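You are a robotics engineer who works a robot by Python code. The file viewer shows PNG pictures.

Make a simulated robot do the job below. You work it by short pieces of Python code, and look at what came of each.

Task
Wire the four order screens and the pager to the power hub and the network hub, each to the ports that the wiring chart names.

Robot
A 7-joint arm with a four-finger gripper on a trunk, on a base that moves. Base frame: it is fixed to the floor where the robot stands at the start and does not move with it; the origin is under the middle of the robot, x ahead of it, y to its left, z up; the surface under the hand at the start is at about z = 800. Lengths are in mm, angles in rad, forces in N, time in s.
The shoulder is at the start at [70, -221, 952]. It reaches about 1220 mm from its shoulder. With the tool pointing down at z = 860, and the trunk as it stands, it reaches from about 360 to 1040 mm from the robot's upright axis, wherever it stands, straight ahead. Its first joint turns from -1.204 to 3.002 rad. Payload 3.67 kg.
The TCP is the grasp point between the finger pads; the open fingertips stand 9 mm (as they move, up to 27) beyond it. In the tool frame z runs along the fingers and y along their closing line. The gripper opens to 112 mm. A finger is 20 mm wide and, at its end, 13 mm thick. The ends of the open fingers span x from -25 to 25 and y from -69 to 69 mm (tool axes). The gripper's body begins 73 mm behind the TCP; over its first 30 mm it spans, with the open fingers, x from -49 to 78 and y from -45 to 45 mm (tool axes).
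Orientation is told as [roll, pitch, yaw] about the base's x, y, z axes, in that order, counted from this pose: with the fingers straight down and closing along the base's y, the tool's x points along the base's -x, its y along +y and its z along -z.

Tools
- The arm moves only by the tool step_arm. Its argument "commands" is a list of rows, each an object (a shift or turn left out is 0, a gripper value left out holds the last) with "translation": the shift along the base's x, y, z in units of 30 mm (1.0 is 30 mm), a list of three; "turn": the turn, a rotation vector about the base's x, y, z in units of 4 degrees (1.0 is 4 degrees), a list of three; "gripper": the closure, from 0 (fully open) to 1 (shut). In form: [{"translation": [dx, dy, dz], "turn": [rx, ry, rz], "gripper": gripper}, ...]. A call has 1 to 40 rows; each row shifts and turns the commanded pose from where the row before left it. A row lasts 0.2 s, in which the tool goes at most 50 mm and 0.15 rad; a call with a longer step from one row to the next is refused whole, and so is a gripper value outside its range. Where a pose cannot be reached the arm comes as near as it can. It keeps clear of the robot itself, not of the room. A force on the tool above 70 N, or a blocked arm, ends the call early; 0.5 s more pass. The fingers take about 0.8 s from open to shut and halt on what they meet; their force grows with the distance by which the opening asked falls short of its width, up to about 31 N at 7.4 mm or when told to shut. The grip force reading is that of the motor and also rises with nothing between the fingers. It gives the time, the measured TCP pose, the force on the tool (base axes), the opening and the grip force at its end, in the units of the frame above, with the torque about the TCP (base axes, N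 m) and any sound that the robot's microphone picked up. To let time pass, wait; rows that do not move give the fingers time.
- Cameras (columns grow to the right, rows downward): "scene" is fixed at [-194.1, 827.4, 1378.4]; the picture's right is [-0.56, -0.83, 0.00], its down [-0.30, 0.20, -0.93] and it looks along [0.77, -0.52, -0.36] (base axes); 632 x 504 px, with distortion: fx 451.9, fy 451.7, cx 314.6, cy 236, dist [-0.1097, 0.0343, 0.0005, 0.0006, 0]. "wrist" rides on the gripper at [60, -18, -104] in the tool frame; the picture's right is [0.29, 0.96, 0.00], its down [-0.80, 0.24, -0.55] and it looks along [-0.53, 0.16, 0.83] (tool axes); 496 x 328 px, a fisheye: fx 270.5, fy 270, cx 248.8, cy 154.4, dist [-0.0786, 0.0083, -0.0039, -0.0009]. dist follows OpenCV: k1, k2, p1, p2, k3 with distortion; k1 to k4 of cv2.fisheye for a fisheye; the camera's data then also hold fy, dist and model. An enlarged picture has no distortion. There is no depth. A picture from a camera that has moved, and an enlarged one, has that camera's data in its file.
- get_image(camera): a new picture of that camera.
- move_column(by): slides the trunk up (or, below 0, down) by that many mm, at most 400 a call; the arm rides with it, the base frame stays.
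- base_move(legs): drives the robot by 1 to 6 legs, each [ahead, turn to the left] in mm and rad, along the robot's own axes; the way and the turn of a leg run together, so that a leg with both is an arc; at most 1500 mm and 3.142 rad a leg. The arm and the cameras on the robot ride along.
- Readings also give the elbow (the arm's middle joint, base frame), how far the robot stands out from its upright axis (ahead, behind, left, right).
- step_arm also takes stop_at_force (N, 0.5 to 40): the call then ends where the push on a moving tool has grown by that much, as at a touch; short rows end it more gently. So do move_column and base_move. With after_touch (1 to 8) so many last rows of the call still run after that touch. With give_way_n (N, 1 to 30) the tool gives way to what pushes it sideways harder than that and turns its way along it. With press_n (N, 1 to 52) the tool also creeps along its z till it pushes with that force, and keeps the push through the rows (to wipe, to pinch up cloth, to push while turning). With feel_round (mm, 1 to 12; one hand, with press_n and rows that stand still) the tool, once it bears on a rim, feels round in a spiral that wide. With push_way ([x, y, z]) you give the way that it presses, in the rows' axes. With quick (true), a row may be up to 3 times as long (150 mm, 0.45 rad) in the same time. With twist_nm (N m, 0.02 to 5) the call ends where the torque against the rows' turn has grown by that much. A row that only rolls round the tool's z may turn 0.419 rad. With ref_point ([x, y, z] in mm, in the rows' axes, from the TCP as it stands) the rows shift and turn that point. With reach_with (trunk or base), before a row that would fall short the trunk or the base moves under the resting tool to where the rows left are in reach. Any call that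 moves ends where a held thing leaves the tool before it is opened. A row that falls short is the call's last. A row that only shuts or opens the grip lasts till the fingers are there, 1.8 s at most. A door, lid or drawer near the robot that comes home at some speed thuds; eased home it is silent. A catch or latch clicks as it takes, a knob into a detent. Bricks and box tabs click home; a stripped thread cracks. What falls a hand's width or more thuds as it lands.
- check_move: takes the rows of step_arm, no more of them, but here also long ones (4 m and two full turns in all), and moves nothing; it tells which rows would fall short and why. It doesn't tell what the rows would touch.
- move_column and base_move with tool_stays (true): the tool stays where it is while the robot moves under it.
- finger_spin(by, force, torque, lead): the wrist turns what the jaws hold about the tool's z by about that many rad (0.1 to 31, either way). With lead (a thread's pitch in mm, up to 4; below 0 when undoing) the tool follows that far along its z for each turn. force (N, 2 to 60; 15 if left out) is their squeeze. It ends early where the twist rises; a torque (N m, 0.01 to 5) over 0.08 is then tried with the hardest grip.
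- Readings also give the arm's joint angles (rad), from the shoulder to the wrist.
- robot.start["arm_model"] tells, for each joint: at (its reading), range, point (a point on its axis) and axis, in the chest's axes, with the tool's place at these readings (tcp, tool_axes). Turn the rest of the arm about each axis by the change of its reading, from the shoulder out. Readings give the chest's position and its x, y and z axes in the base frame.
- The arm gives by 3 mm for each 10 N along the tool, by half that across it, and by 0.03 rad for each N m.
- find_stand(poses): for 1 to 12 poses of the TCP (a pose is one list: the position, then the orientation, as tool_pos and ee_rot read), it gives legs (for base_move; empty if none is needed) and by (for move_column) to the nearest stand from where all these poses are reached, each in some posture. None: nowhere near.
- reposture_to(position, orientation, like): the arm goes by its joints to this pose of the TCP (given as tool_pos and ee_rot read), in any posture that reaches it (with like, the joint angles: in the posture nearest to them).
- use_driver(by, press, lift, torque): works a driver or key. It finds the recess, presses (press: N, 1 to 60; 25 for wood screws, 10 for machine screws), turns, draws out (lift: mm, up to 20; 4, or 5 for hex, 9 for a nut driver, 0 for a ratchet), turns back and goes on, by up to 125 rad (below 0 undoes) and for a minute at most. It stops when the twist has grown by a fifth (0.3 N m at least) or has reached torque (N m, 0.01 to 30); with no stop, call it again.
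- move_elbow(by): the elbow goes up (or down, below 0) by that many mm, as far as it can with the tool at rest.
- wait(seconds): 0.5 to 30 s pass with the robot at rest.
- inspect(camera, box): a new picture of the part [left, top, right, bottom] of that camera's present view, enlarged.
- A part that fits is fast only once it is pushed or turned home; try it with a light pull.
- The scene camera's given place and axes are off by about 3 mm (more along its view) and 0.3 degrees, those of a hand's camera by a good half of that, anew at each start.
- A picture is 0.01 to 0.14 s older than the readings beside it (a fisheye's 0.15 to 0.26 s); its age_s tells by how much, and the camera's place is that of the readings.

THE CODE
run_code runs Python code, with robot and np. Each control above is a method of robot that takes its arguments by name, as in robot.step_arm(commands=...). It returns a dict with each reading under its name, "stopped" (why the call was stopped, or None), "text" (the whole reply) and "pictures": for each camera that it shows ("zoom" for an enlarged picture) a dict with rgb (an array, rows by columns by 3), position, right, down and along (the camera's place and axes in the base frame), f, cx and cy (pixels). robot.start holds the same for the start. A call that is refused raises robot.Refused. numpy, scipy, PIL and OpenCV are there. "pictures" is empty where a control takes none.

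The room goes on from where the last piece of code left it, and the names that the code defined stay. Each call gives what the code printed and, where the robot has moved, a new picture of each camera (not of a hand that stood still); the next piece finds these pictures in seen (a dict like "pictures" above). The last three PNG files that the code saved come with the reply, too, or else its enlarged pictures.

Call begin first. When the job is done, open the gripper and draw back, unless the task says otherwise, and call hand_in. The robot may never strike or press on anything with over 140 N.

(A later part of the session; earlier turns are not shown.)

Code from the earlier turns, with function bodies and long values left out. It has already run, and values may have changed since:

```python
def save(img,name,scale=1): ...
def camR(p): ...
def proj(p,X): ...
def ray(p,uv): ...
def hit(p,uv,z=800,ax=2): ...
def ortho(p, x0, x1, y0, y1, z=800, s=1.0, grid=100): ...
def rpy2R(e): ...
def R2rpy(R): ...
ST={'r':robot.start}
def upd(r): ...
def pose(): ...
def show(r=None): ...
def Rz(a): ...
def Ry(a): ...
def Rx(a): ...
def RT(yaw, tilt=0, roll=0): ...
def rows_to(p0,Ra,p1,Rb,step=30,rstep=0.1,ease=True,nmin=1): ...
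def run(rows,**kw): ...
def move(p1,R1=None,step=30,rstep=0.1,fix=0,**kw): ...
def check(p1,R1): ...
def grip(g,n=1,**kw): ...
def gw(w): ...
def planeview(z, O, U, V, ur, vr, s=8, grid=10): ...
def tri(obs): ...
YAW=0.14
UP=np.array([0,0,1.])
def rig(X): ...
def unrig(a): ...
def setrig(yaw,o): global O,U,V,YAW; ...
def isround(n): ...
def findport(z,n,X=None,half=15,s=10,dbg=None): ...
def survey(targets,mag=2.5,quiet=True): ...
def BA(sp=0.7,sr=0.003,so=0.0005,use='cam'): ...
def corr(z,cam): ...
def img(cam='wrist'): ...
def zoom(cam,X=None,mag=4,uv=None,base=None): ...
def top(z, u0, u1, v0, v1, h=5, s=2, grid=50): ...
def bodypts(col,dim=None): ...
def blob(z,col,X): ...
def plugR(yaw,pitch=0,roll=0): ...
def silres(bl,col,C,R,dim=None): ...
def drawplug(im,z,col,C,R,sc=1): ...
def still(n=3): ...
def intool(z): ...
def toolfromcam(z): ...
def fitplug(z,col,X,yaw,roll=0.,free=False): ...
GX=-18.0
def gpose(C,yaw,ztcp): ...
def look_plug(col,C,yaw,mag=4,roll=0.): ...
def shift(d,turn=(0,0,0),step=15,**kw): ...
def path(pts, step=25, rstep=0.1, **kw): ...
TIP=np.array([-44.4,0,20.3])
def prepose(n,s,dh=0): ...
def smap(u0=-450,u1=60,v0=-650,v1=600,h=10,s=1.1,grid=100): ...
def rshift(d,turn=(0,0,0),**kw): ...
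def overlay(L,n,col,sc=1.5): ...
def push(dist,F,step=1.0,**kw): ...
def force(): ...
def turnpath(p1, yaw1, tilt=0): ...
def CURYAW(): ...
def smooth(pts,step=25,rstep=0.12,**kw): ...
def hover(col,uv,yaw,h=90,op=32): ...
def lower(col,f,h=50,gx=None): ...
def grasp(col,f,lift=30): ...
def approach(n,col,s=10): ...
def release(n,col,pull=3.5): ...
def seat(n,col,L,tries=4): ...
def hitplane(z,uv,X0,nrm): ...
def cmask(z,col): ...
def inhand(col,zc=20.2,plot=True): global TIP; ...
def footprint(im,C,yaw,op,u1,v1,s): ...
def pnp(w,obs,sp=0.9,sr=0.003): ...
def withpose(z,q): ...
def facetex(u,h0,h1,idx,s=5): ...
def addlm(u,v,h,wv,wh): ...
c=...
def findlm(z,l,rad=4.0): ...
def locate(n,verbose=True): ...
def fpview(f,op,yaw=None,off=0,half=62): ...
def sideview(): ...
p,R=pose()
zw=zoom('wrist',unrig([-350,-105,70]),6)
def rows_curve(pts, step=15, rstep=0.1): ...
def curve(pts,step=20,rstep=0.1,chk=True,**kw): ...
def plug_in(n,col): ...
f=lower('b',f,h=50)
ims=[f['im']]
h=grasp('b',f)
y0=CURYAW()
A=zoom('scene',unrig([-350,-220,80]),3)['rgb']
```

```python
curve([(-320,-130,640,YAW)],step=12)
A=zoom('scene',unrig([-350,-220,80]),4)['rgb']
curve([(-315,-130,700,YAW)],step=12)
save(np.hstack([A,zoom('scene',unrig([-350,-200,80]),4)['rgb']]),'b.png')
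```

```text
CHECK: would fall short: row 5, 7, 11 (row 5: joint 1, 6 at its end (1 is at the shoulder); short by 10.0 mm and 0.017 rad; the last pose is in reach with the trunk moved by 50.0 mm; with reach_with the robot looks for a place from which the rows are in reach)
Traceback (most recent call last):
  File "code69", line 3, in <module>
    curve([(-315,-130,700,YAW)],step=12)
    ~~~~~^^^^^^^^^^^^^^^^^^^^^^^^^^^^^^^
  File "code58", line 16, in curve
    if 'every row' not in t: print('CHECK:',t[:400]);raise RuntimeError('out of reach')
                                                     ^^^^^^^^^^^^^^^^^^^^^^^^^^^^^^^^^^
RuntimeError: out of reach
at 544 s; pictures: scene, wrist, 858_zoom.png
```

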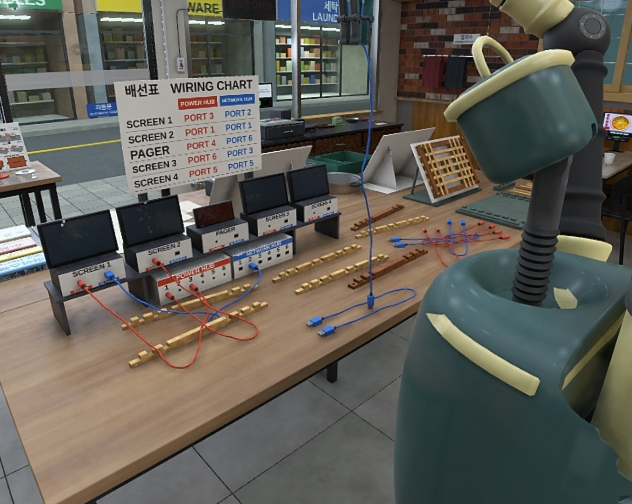

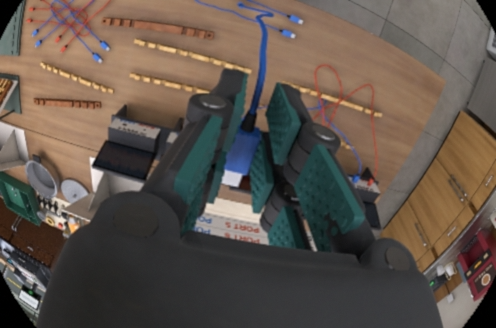

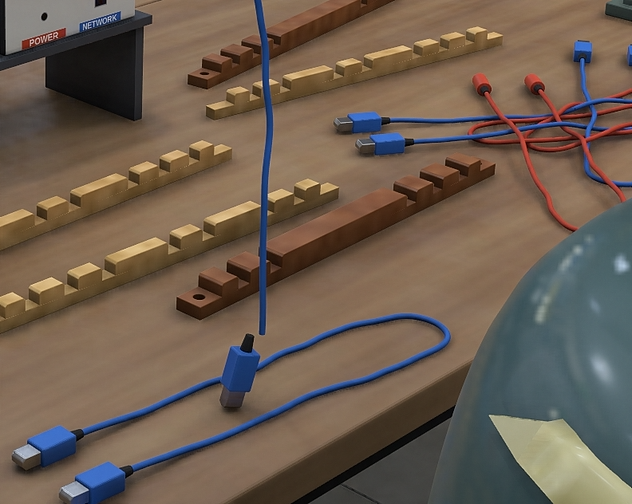

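```python
upd(robot.move_column(by=70));upd(robot.wait(seconds=6));show()
def hang(L=630):
    p,R=pose();X=p+R@[55,0,0];X[2]=p[2]-L+20
    zw=zoom('wrist',X,7);zs=zoom('scene',X,8)
    c=rig(X)
    return np.hstack([top(zw,c[0]-50,c[0]+50,c[1]-50,c[1]+50,c[2]+8,5,20)[:496,:496],zs['rgb'][4:500]]),zs
im,zs=hang();save(im,'a.png')
```

```text
t 552.7 p [578.8, 212.2, 1511.1] rpy [-0.002, 0.005, 0.155] F [0.8, -1.5, 0.0] T [0.04, 0.0, 0.0] w 15.9 ff 31.2 stop None
at 553 s; pictures: scene, wrist, a.png
```

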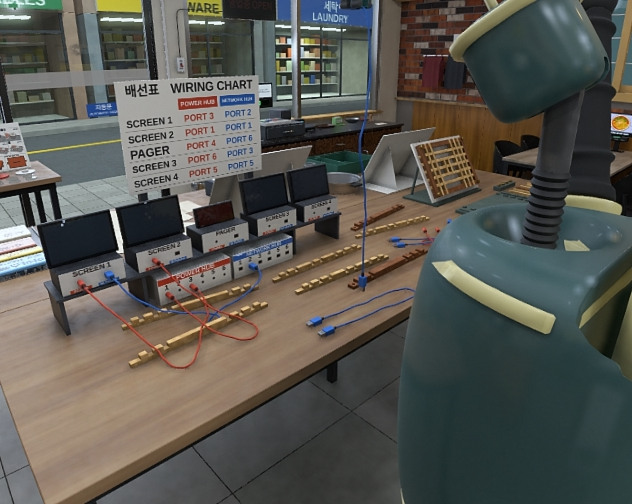

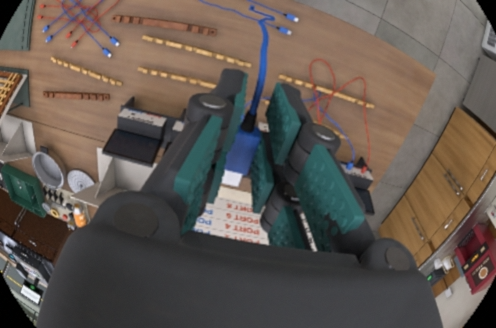

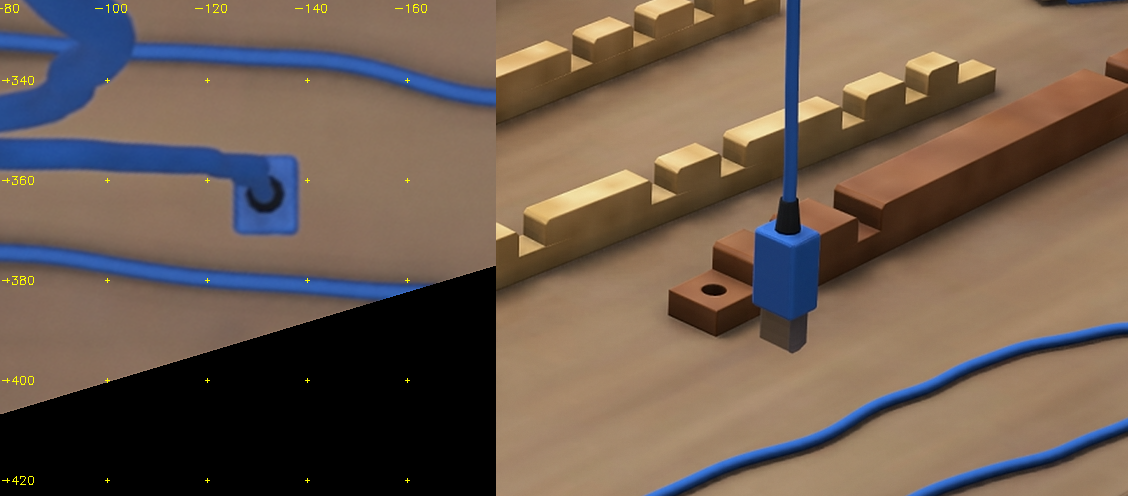

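```python
def tipheight(zs,uv,cuv):
    d=ray(zs,uv)[0];o=zs['position'];c=unrig([cuv[0],cuv[1],0]);t=((c-o)[:2]@d[:2])/(d[:2]@d[:2]);return rig(o+d*t)
tp=tipheight(zs,(287,350),(-363,-131));print(tp,rig(pose()[0]));LH=rig(pose()[0])[2]-tp[2];print(LH)
curve([(-296,-500,LH+45,YAW)],step=14);upd(robot.wait(seconds=5))
p,R=pose();c=rig(p+R@[44,0,0]);zw=zoom('wrist',unrig([c[0],c[1],70]),7);save(top(zw,c[0]-50,c[0]+50,c[1]-50,c[1]+50,80,5,20),'a.png')
```

```text
[-362.94 -130.95   63.28] [-319.08 -128.61  711.1 ]
647.8239042515363
CHECK: would fall short: row 8, 11, 13, 15, 17, 19, 22, 24, 26, 28, 31 (row 8: joint 1, 6 at its end (1 is at the shoulder); short by 7.0 mm and 0.017 rad; another posture of the arm reaches the last pose; with reach_with the robot looks for a place from which the rows are in reach)
Traceback (most recent call last):
  File "code71", line 4, in <module>
    curve([(-296,-500,LH+45,YAW)],step=14);upd(robot.wait(seconds=5))
    ~~~~~^^^^^^^^^^^^^^^^^^^^^^^^^^^^^^^^^
  File "code58", line 16, in curve
    if 'every row' not in t: print('CHECK:',t[:400]);raise RuntimeError('out of reach')
                                                     ^^^^^^^^^^^^^^^^^^^^^^^^^^^^^^^^^^
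RuntimeError: out of reach
at 553 s; pictures: scene, wrist
```

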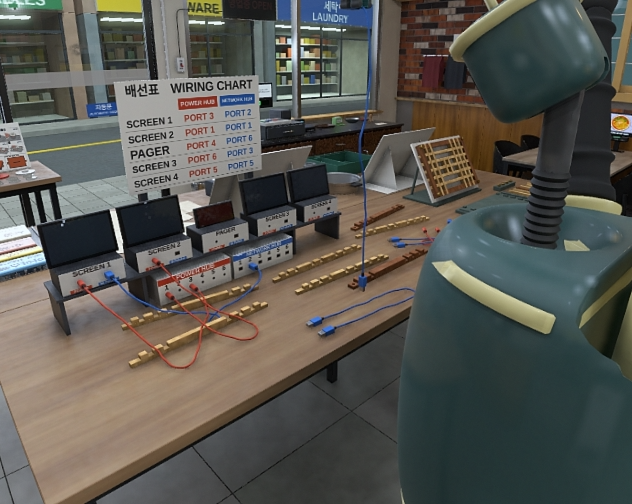

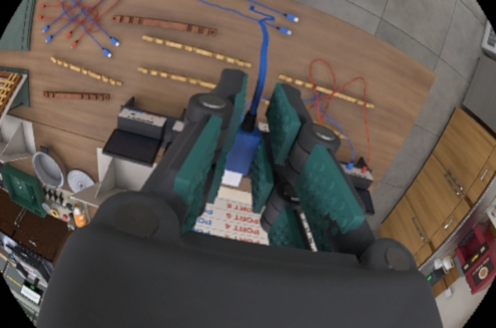

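```python
upd(robot.move_column(by=180,tool_stays=True));show();print(ST['r']['trunk travel left (down, up)'])
curve([(-296,-500,LH+45,YAW)],step=14);upd(robot.wait(seconds=5))
def hangview(L):
    p,R=pose();c=rig(p+R@[44,0,0]);hh=c[2]-L+35;zw=zoom('wrist',unrig([c[0],c[1],hh]),6);return top(zw,c[0]-50,c[0]+50,c[1]-50,c[1]+50,hh,5,20)
save(hangview(LH),'a.png')
```

```text
t 555.9 p [578.8, 211.7, 1510.1] rpy [-0.002, 0.005, 0.155] F [-0.9, 0.1, -0.2] T [0.02, 0.0, 0.0] w 15.9 ff 30.6 stop None
[-652.0, 188.0]
at 568 s; pictures: scene, wrist, a.png
```

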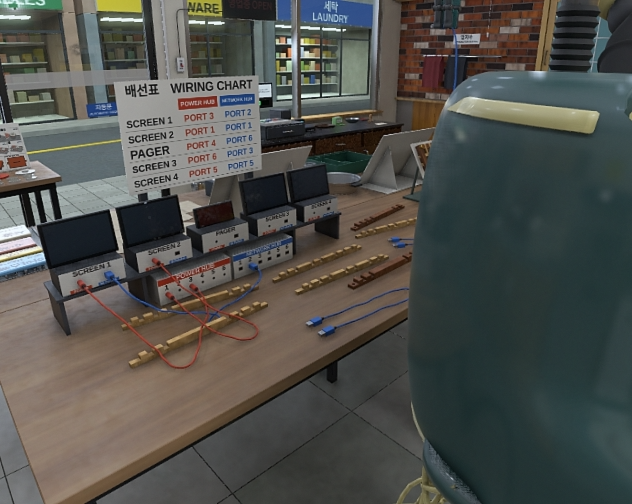

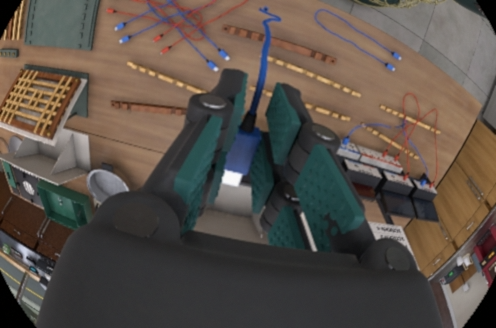

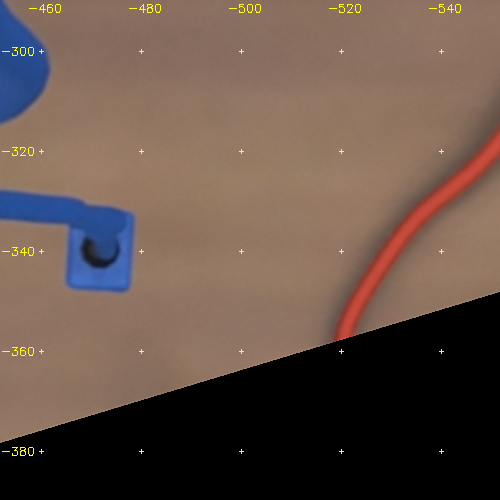

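```python
upd(robot.wait(seconds=8))
curve([(-296,-500,LH+14,YAW),(-296,-470,LH-14,YAW),(-294,-390,LH-100,YAW),(-230,-300,430,YAW)],step=14)
def wmap(u0,u1,v0,v1,h=6,s=2,grid=50,mag=3):
    w=img();pts=[(u,v) for u in np.linspace(u0,u1,5)[1::2] for v in np.linspace(v0,v1,7)[1::2]];zs=[];done=[]
    for u,v in pts:
        uv=proj(w,unrig([u,v,h]))[0]
        if any(np.linalg.norm(uv-q)<35 for q in done): continue
        done.append(uv);zs.append(zoom('wrist',uv=uv,mag=mag,base=w))
    return top(zs,u0,u1,v0,v1,h,s,grid)
save(wmap(-440,-150,-600,-100),'a.png')
```

```text
at 585 s; pictures: scene, wrist, a.png
```

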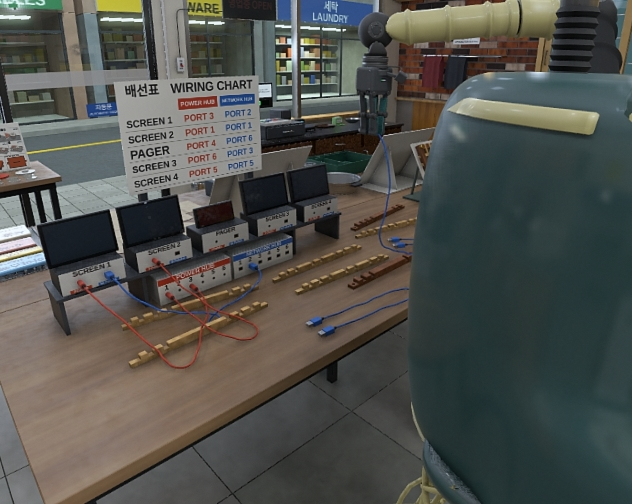

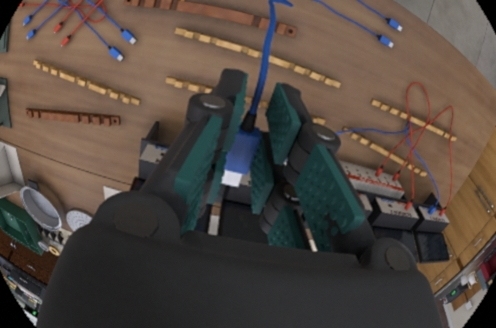

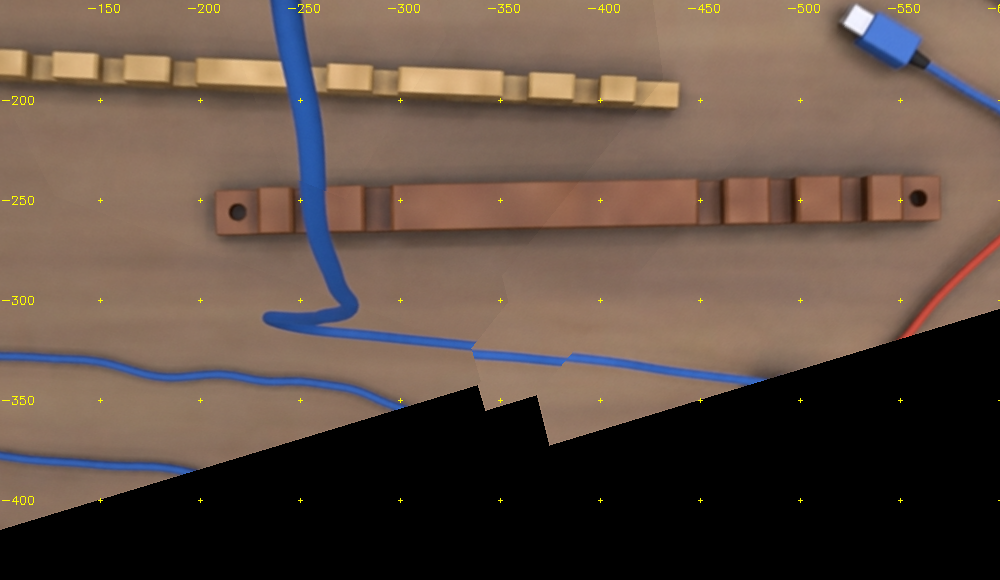

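```python
h=inhand('b');TIP[1]=-0.1
a=rig(prepose('N5',25,70))
curve([(a[0]-20,a[1]-10,300,YAW)],step=18)
upd(robot.move_column(by=-250,tool_stays=True));show()
curve([(*a,YAW)],step=18)
save(smap(-450,20,-620,100,10,1.3,50),'b.png')
```

```text
in hand: front x -29.3, right edge y 8.5, width 15.9 TIP [-42.83   0.    20.2 ]
t 593.6 p [813.4, 205.4, 1101.8] rpy [-0.002, -0.004, 0.155] F [-0.1, -0.4, -0.3] T [-0.03, -0.01, 0.01] w 15.9 ff 30.8 stop None
at 597 s; pictures: scene, wrist, b.png
```

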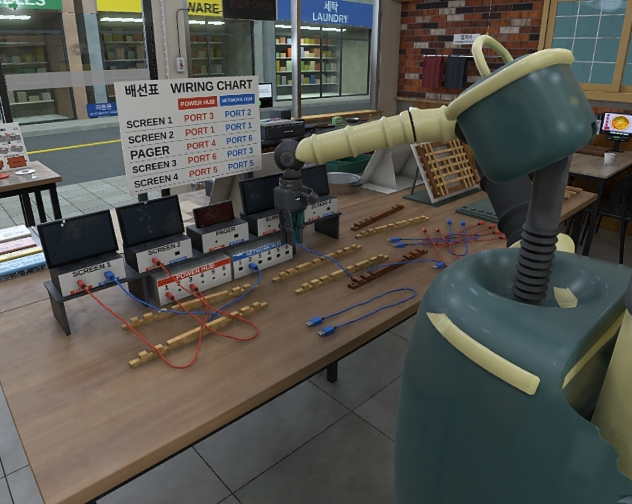

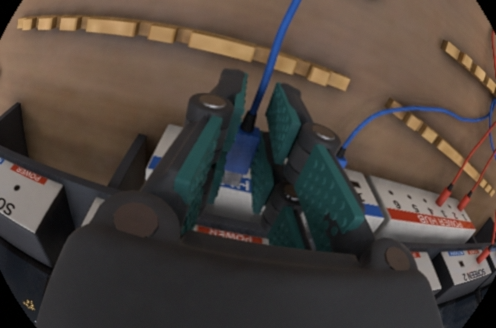

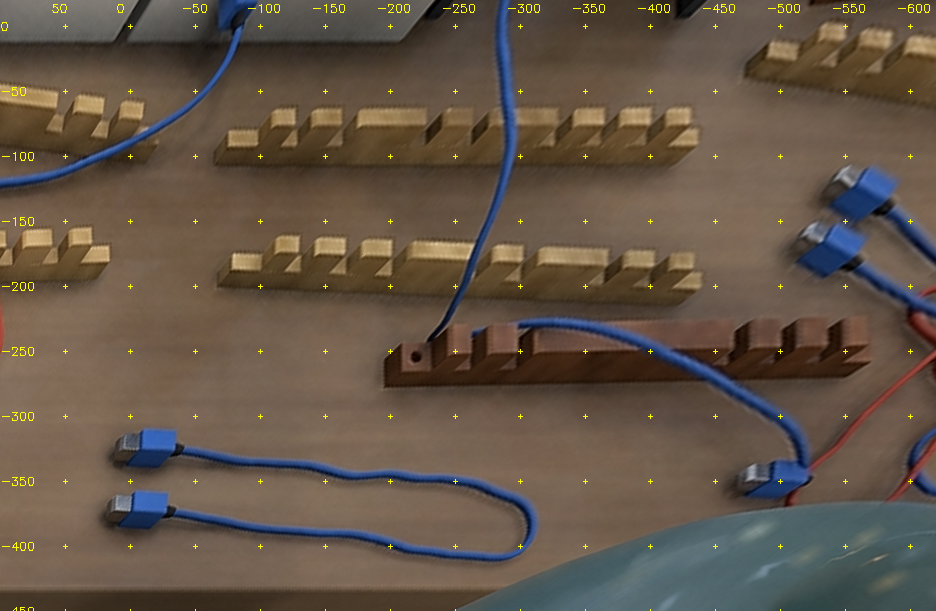

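```python
move(prepose('N5',14,6),RT(YAW),step=14)
L,ok=plug_in('N5','b')
```

```text
tip-port [-15.91  -1.5    8.93] rot [-2. -4. -2.] holes 4 marks 4 res 0.9 dcam [-0.81  0.25  2.28]
tip-port [-2.93  1.71 -2.36] rot [-1. -2. -2.] holes 5 marks 4 res 1.2 dcam [-0.32  0.23  2.08]
tip-port [-3.48 -0.12 -0.08] rot [-1. -2. -3.] holes 5 marks 4 res 1.2 dcam [-0.74  0.76 -0.08]
push: rig [ -36.17 -164.11   48.  ] F [-3.78  1.1  -0.2 ] |  | []
tip-port [ 4.87 -0.61 -0.24] rot [-2.  0. -1.] holes 5 marks 9 res 2.6 dcam [-1.76  0.09  1.12]
push: rig [ -28.7  -164.87   47.2 ] F [-2.36  1.08  0.  ] | stopped in row 18: the force on the tool changed b | ['heard: snap']
tip-port [13.46 -0.65 -0.09] rot [-2. -3. -2.] holes 4 marks 8 res 2.7 dcam [0.63 0.62 0.38]
pull test F [6.1  1.48 0.8 ] depth before/after 13.4 13.4
N5 DONE
at 616 s; pictures: scene, wrist, a.png
```

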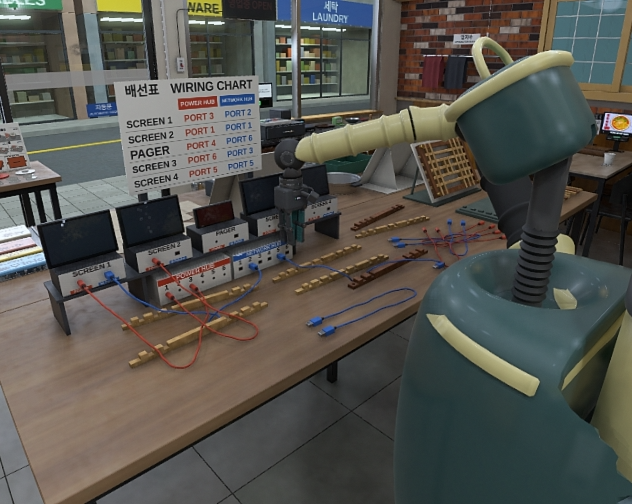

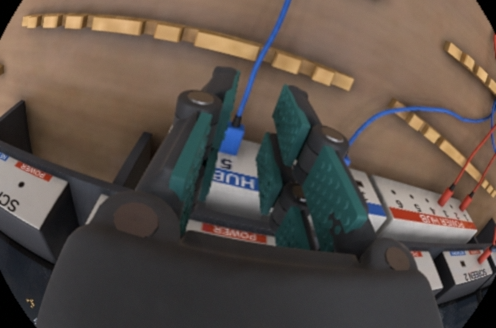

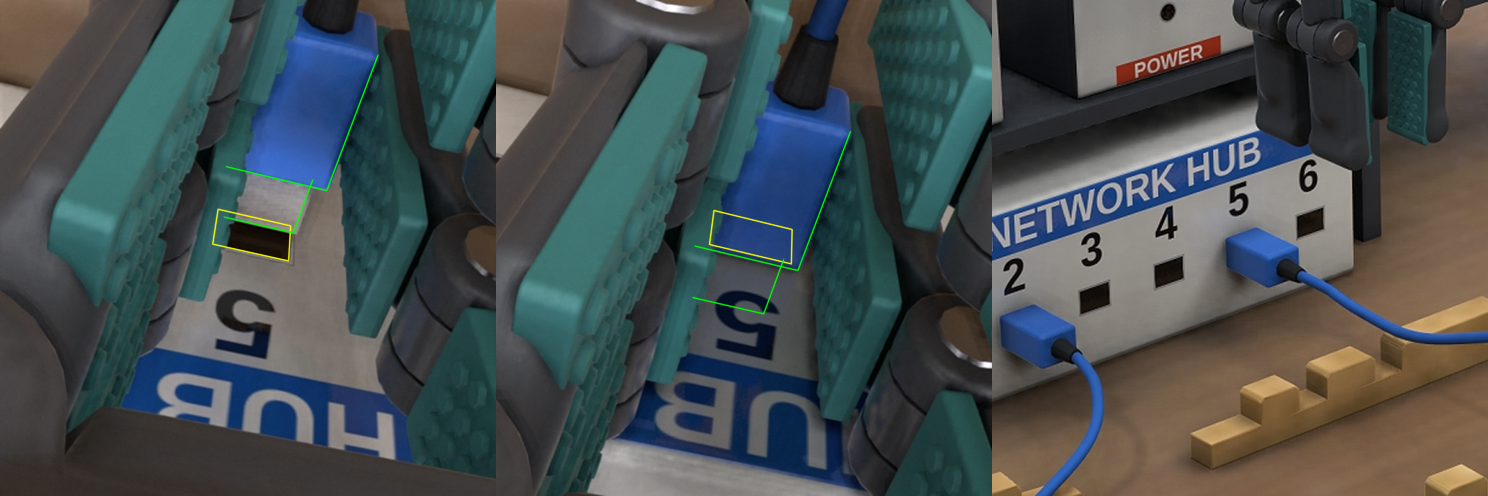

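```python
curve([(-200,-300,220,YAW+0.5)],step=35)
f=hover('b',(-350,-497),YAW+1.57,h=130,op=80);save(np.hstack([f['im'],fpview(f,30),zoom('scene',f['C'],8)['rgb'][4:500,68:564]]),'a.png')
```

```text
plug [-346.75 -501.95    7.1 ] yaw 1.378 rms 1.40 rel [-13.17  -4.61 121.4 ] dyaw -0.193 | free h 17.7 pitch -0.16 roll 0.04 rms 1.02
at 624 s; pictures: scene, wrist, a.png
```

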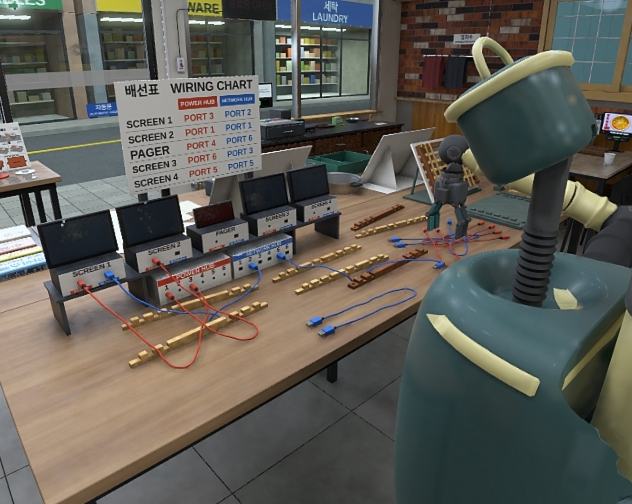

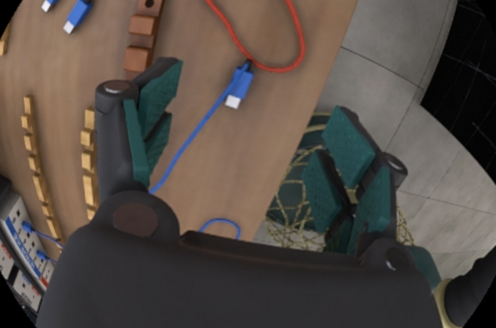

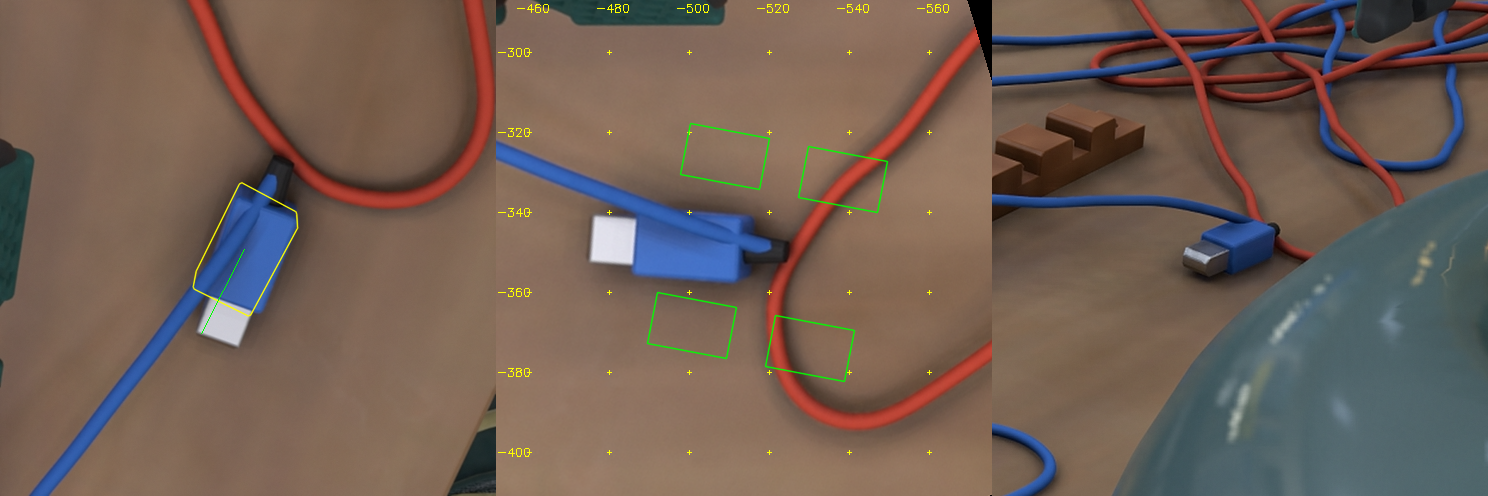

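```python
yw=YAW+1.2
grip(gw(34));curve([(-318,-442,85,yw)],step=20)
z=zoom('wrist',unrig([-320,-450,15]),3);zs=zoom('scene',unrig([-320,-450,15]),8)
A=top(z,-380,-256,-530,-390,18,4,20)
R=RT(yw);pt,Rt=toolfromcam(z);A=footprint(A,pt-GX*np.array([np.cos(yw),np.sin(yw),0]),yw,30,-256,-390,4)
save(np.hstack([A,top(zs,-380,-256,-530,-390,18,4,20)]),'a.png')
```

```text
at 627 s; pictures: scene, wrist, a.png
```

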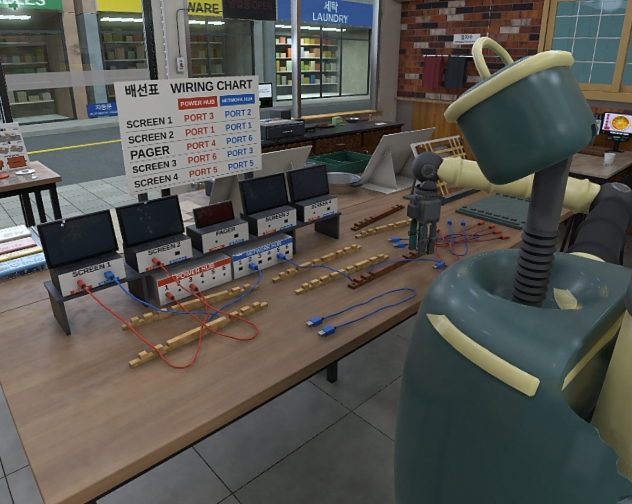

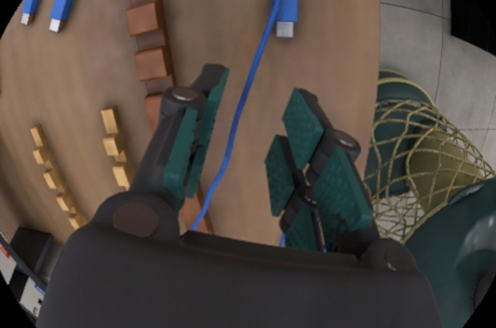

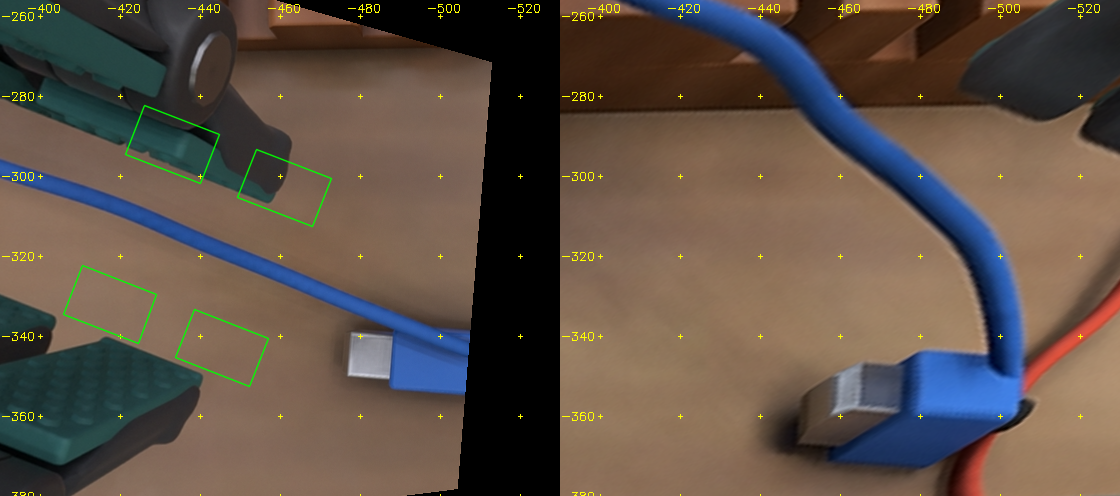

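```python
curve([(-323,-453,46,yw)],step=12);grip(1);show()
c=rig(pose()[0])
curve([(c[0]-10*(t/np.pi),c[1]+49*(1-np.cos(t)),c[2]+58*np.sin(t),yw) for t in np.linspace(0,np.pi/2+0.5,8)[1:]],step=8)
A=zoom('scene',unrig([-340,-440,30]),8)['rgb']
curve([(c[0]-10*(t/np.pi),c[1]+49*(1-np.cos(t))+5,c[2]+58*np.sin(t)-4,yw) for t in np.linspace(np.pi/2+0.5,np.pi,6)[1:]],step=8)
save(np.hstack([A,zoom('scene',unrig([-340,-440,30]),8)['rgb']]),'a.png')
```

```text
t 630.4 p [624.6, -110.7, 846.0] rpy [-0.003, -0.003, 1.359] F [-0.5, -0.1, -0.3] T [-0.02, -0.02, 0.01] w 2.9 ff 30.4 stop None
at 638 s; pictures: scene, wrist, a.png
```

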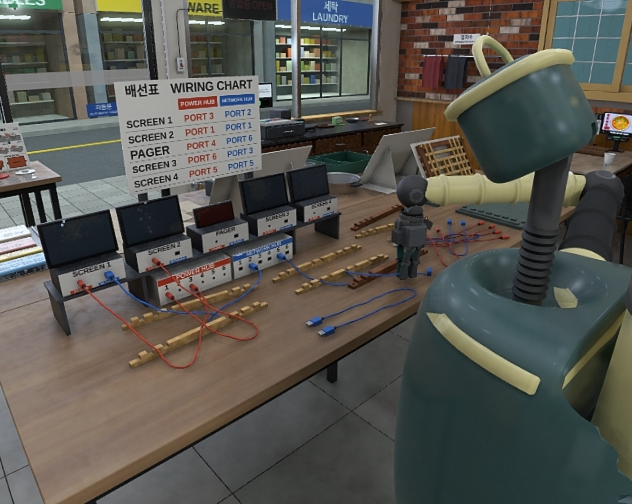

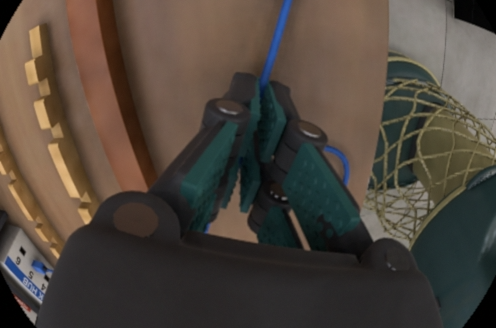

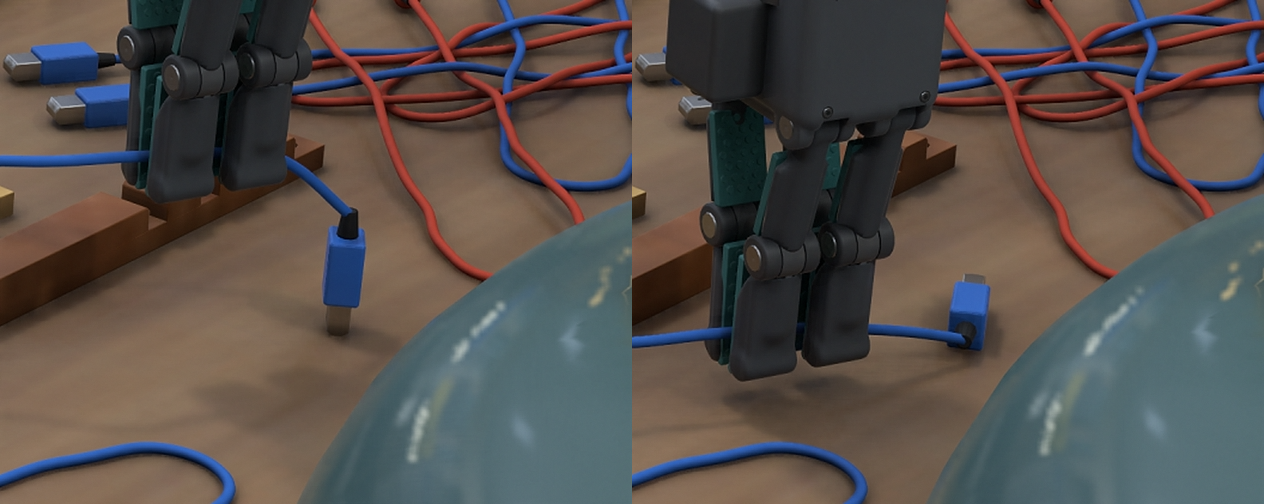

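```python
z=zoom('scene',unrig([-345,-440,8]),10);b=blob(z,'b',unrig([-345,-440,8]))
print(rig(hit(z,b['cen'],807.5)))
grip(gw(24));rshift([0,0,70])
y0=CURYAW();curve([(-370,-430,130,YAW-0.7)],step=25,rstep=0.13);grip(gw(70))
z=zoom('wrist',unrig([-345,-440,8]),3);zs=zoom('scene',unrig([-345,-440,8]),10)
save(np.hstack([top(z,-410,-286,-510,-370,10,4,20),zs['rgb'][4:500]]),'a.png')
```

```text
[[-345.98 -449.47    7.5 ]]
at 646 s; pictures: scene, wrist, a.png
```

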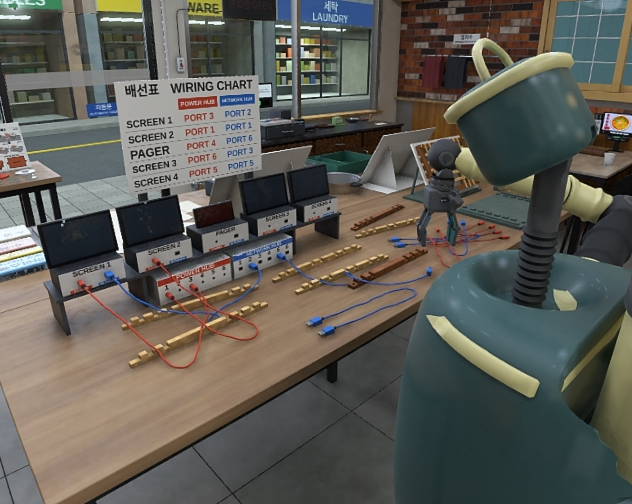

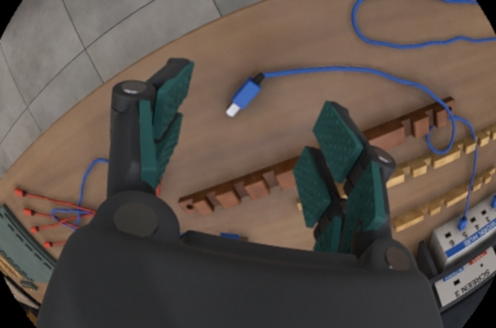

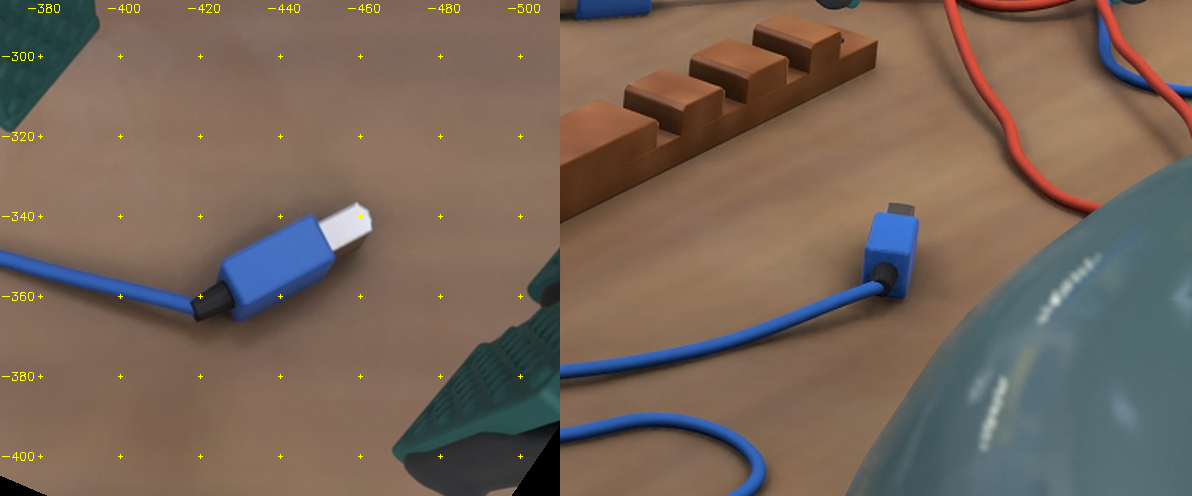

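```python
def tipover(C,yaw,side=1):
    # side=+1: the -y finger pushes the plug toward the tool's +y
    C=np.array(C,float);C[2]=809.0
    grip(gw(44));curve([(*rig(gpose(C,yaw,880)),yaw)],step=20)
    f=look_plug('b',C,yaw,roll=np.pi/2)
    p,R=pose();dy=f['dyaw'];R2=Rz(dy)@R
    pt=p+R@np.array([f['rel'][0],f['rel'][1],0])-R2@np.array([-15,-side*12.5,0]);pt[2]=838.8
    move(pt,R2,step=10)
    y=R2[:,1]*side;rows=[];prev=np.zeros(2)
    pts=[(3.5,0)]+[(3.5+12+17*np.cos(t),17*np.sin(t)-12) for t in np.radians(np.linspace(135,80,9)[1:])]
    for q in pts:
        d=np.array(q)-prev;prev=np.array(q);rows.append(dict(translation=[float(v) for v in (y*d[0]+UP*d[1])/30]))
    run(rows,stop_at_force=5);shift([0,0,45])
    return f
f=tipover(unrig([-352,-440,9]),YAW-1.1)
C=f['C']+RT(f['yaw'])[:,1]*14;C[2]=807.1
f2=look_plug('b',C,f['yaw']);save(np.hstack([f['im'],f2['im'],zoom('scene',C,10)['rgb'][4:500,68:564]]),'a.png')
```

```text
plug [-353.06 -437.71    9.  ] yaw -1.104 rms 0.67 rel [-17.93  -0.67  69.7 ] dyaw -0.005 | free h 12.4 pitch 0.37 roll 1.60 rms 0.21
plug [-335.9  -371.67    7.1 ] yaw -6.070 rms 15.60 rel [37.63 14.8  79.85] dyaw 1.312 | free h 6.3 pitch 4.55 roll 17.08 rms 2.24
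at 655 s; pictures: scene, wrist, a.png
```

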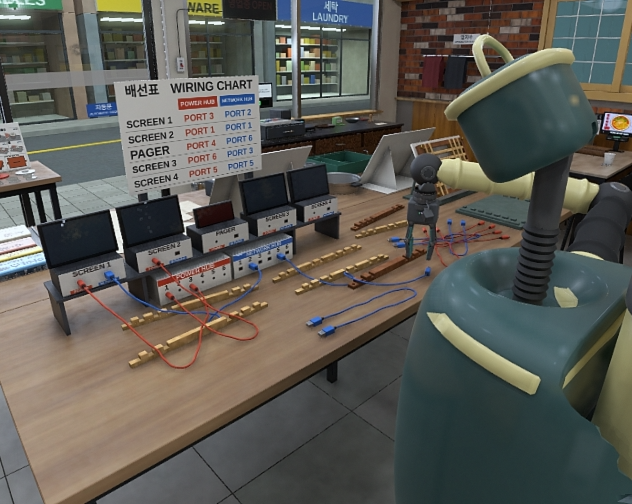

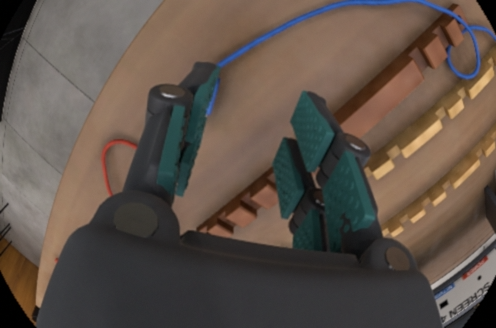

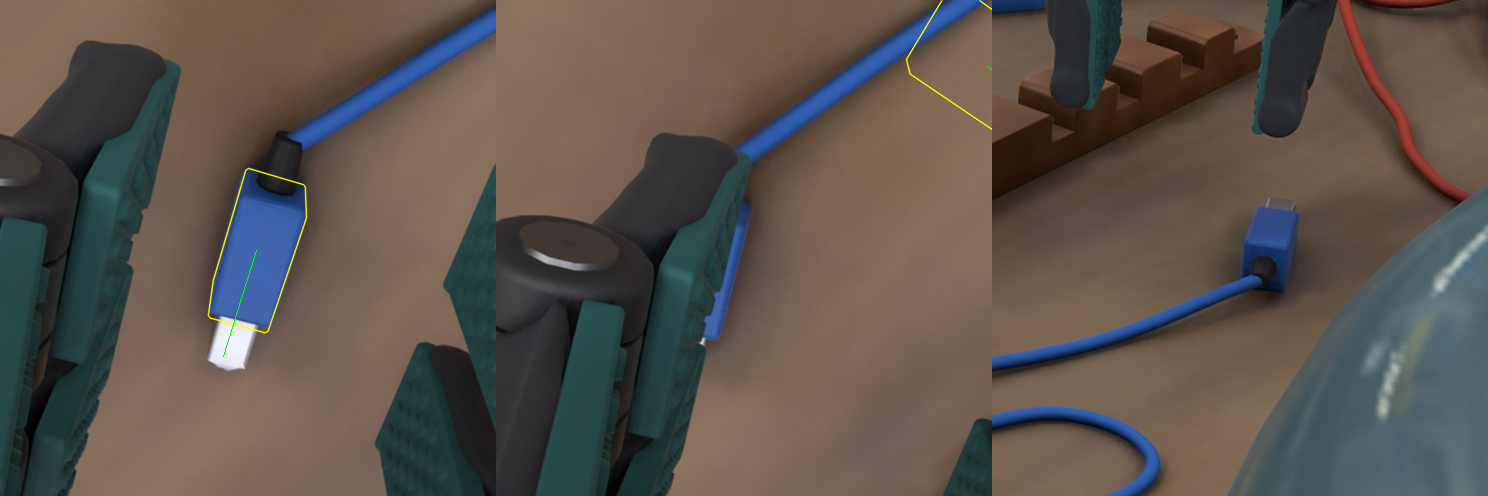

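```python
yw=f['yaw'];C=f['C'].copy();R2=RT(yw);y=R2[:,1]
move(gpose(C,yw,875),R2);f=look_plug('b',C,yw,roll=np.pi/2);p,R=pose()
pt=p+R@np.array([f['rel'][0],f['rel'][1],0])-R2@np.array([-15,-12.5,0]);pt[2]=836
move(pt,R2,step=10);show()
crop=lambda z:z['rgb'][100:400,166:466]
ims=[crop(zoom('scene',C+[0,0,8],10))]
for d in [(6,0),(4,2),(4,1.5),(4,0)]:
    shift(y*d[0]+UP*d[1],step=1.5);ims.append(crop(zoom('scene',C+[0,0,8],10)))
save(np.hstack(ims),'a.png');show()
```

```text
plug [-351.05 -436.94    9.  ] yaw -1.120 rms 0.71 rel [-20.79   3.03  66.71] dyaw -0.011 | free h 11.1 pitch 0.36 roll 1.63 rms 0.22
t 657.9 p [596.2, -80.1, 834.7] rpy [0.0, -0.003, -0.954] F [-0.2, 0.0, 0.0] T [0.01, 0.01, -0.02] w 43.8 ff 0.0 stop None
t 664.2 p [610.3, -67.3, 836.8] rpy [0.002, -0.005, -0.954] F [-0.2, 0.0, -0.3] T [-0.02, 0.02, 0.01] w 43.8 ff 0.1 stop None
at 664 s; pictures: scene, wrist, a.png
```

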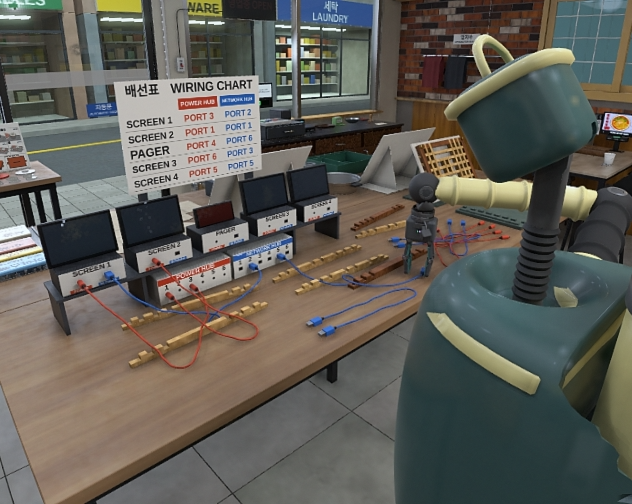

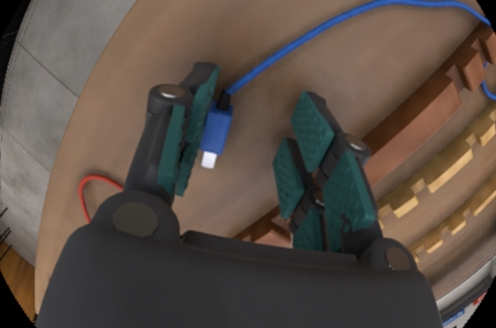

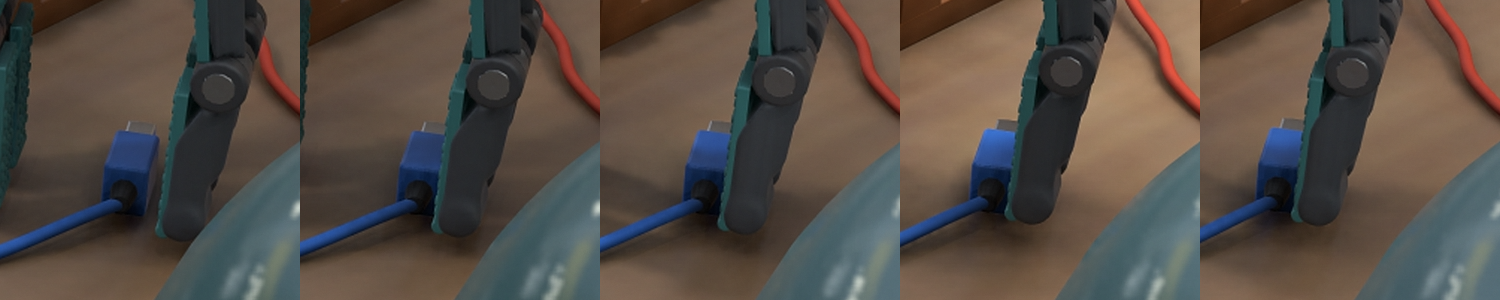

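```python
def rollover(C,yaw,side=-1):
    # rolls the plug toward side * tool y, with the finger of the other side on its top
    C=np.array(C,float);C[2]=809.0
    shift([0,0,max(0,872-pose()[0][2])]);
    if abs(ST['r']['gripper_width']-44)>2: grip(gw(44))
    move(gpose(C,yaw,872),RT(yaw))
    f=look_plug('b',C,yaw,roll=np.pi/2)
    p,R=pose();R2=Rz(f['dyaw'])@R;y=R2[:,1]*side
    pt=p+R@np.array([f['rel'][0],f['rel'][1],0])-R2@np.array([-15,-side*29,0])+1.5*y;pt[2]=850
    move(pt+[0,0,8],R2,step=12);shift([0,0,-8])
    r=upd(robot.step_arm(commands=[dict(translation=[0,0,-0.8/30])]*16,stop_at_force=2.5));print('touch' if r['stopped'] else 'no touch',pose()[0][2])
    ims=[crop(zoom('scene',C+[0,0,8],10))]
    shift([0,0,-0.7],step=1)
    for d in [(8,0.3),(8,-0.8),(12,-1.5)]:
        shift(y*d[0]+UP*d[1],step=2.5);ims.append(crop(zoom('scene',C+[0,0,8],10)))
    shift([0,0,35]);ims.append(crop(zoom('scene',C+[0,0,8],10)))
    return f,np.hstack(ims)
C=f['C']+y*14
f,im=rollover(C,yw,-1);save(im,'a.png')
```

```text
plug [-339.47 -428.24    9.  ] yaw -1.114 rms 0.51 rel [-14.81   0.79  61.64] dyaw -0.015 | free h 12.3 pitch 0.30 roll 1.61 rms 0.21
touch 843.4
at 679 s; pictures: scene, wrist, a.png
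```

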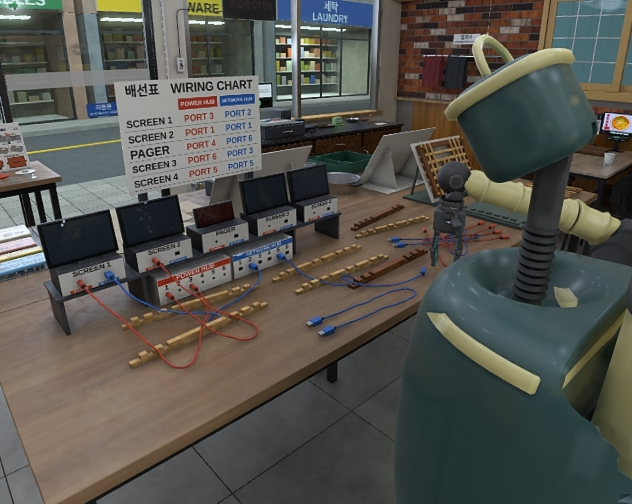

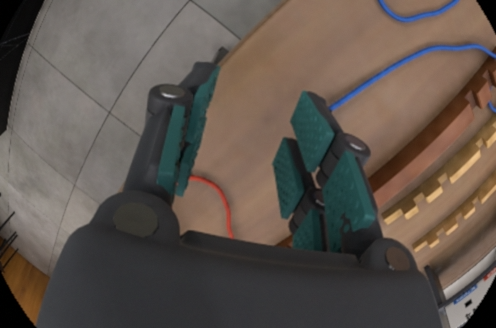

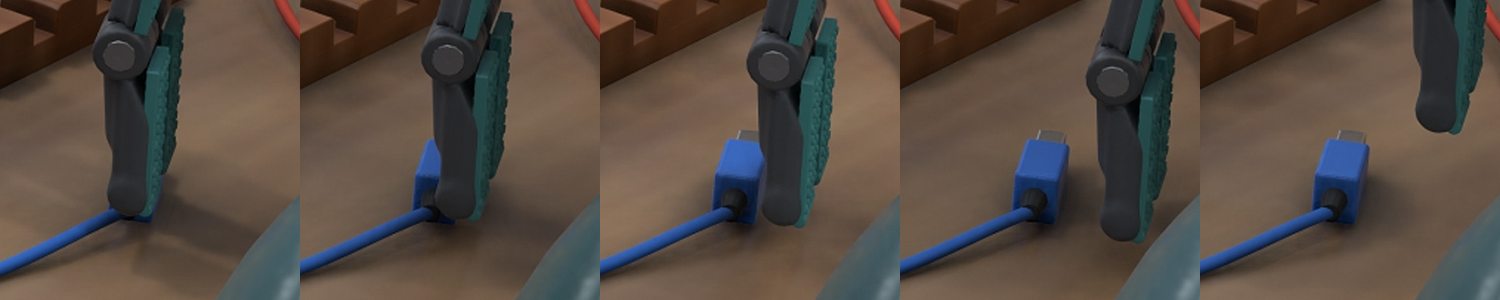

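```python
curve([(-330,-400,110,YAW-1.6)],step=20);grip(gw(60))
z=zoom('wrist',unrig([-335,-390,8]),3);zs=zoom('scene',unrig([-335,-390,8]),8)
save(np.hstack([top(z,-390,-266,-470,-320,12,4,20),top(zs,-390,-266,-470,-320,12,4,20)]),'a.png')
```

```text
at 682 s; pictures: scene, wrist, a.png
```

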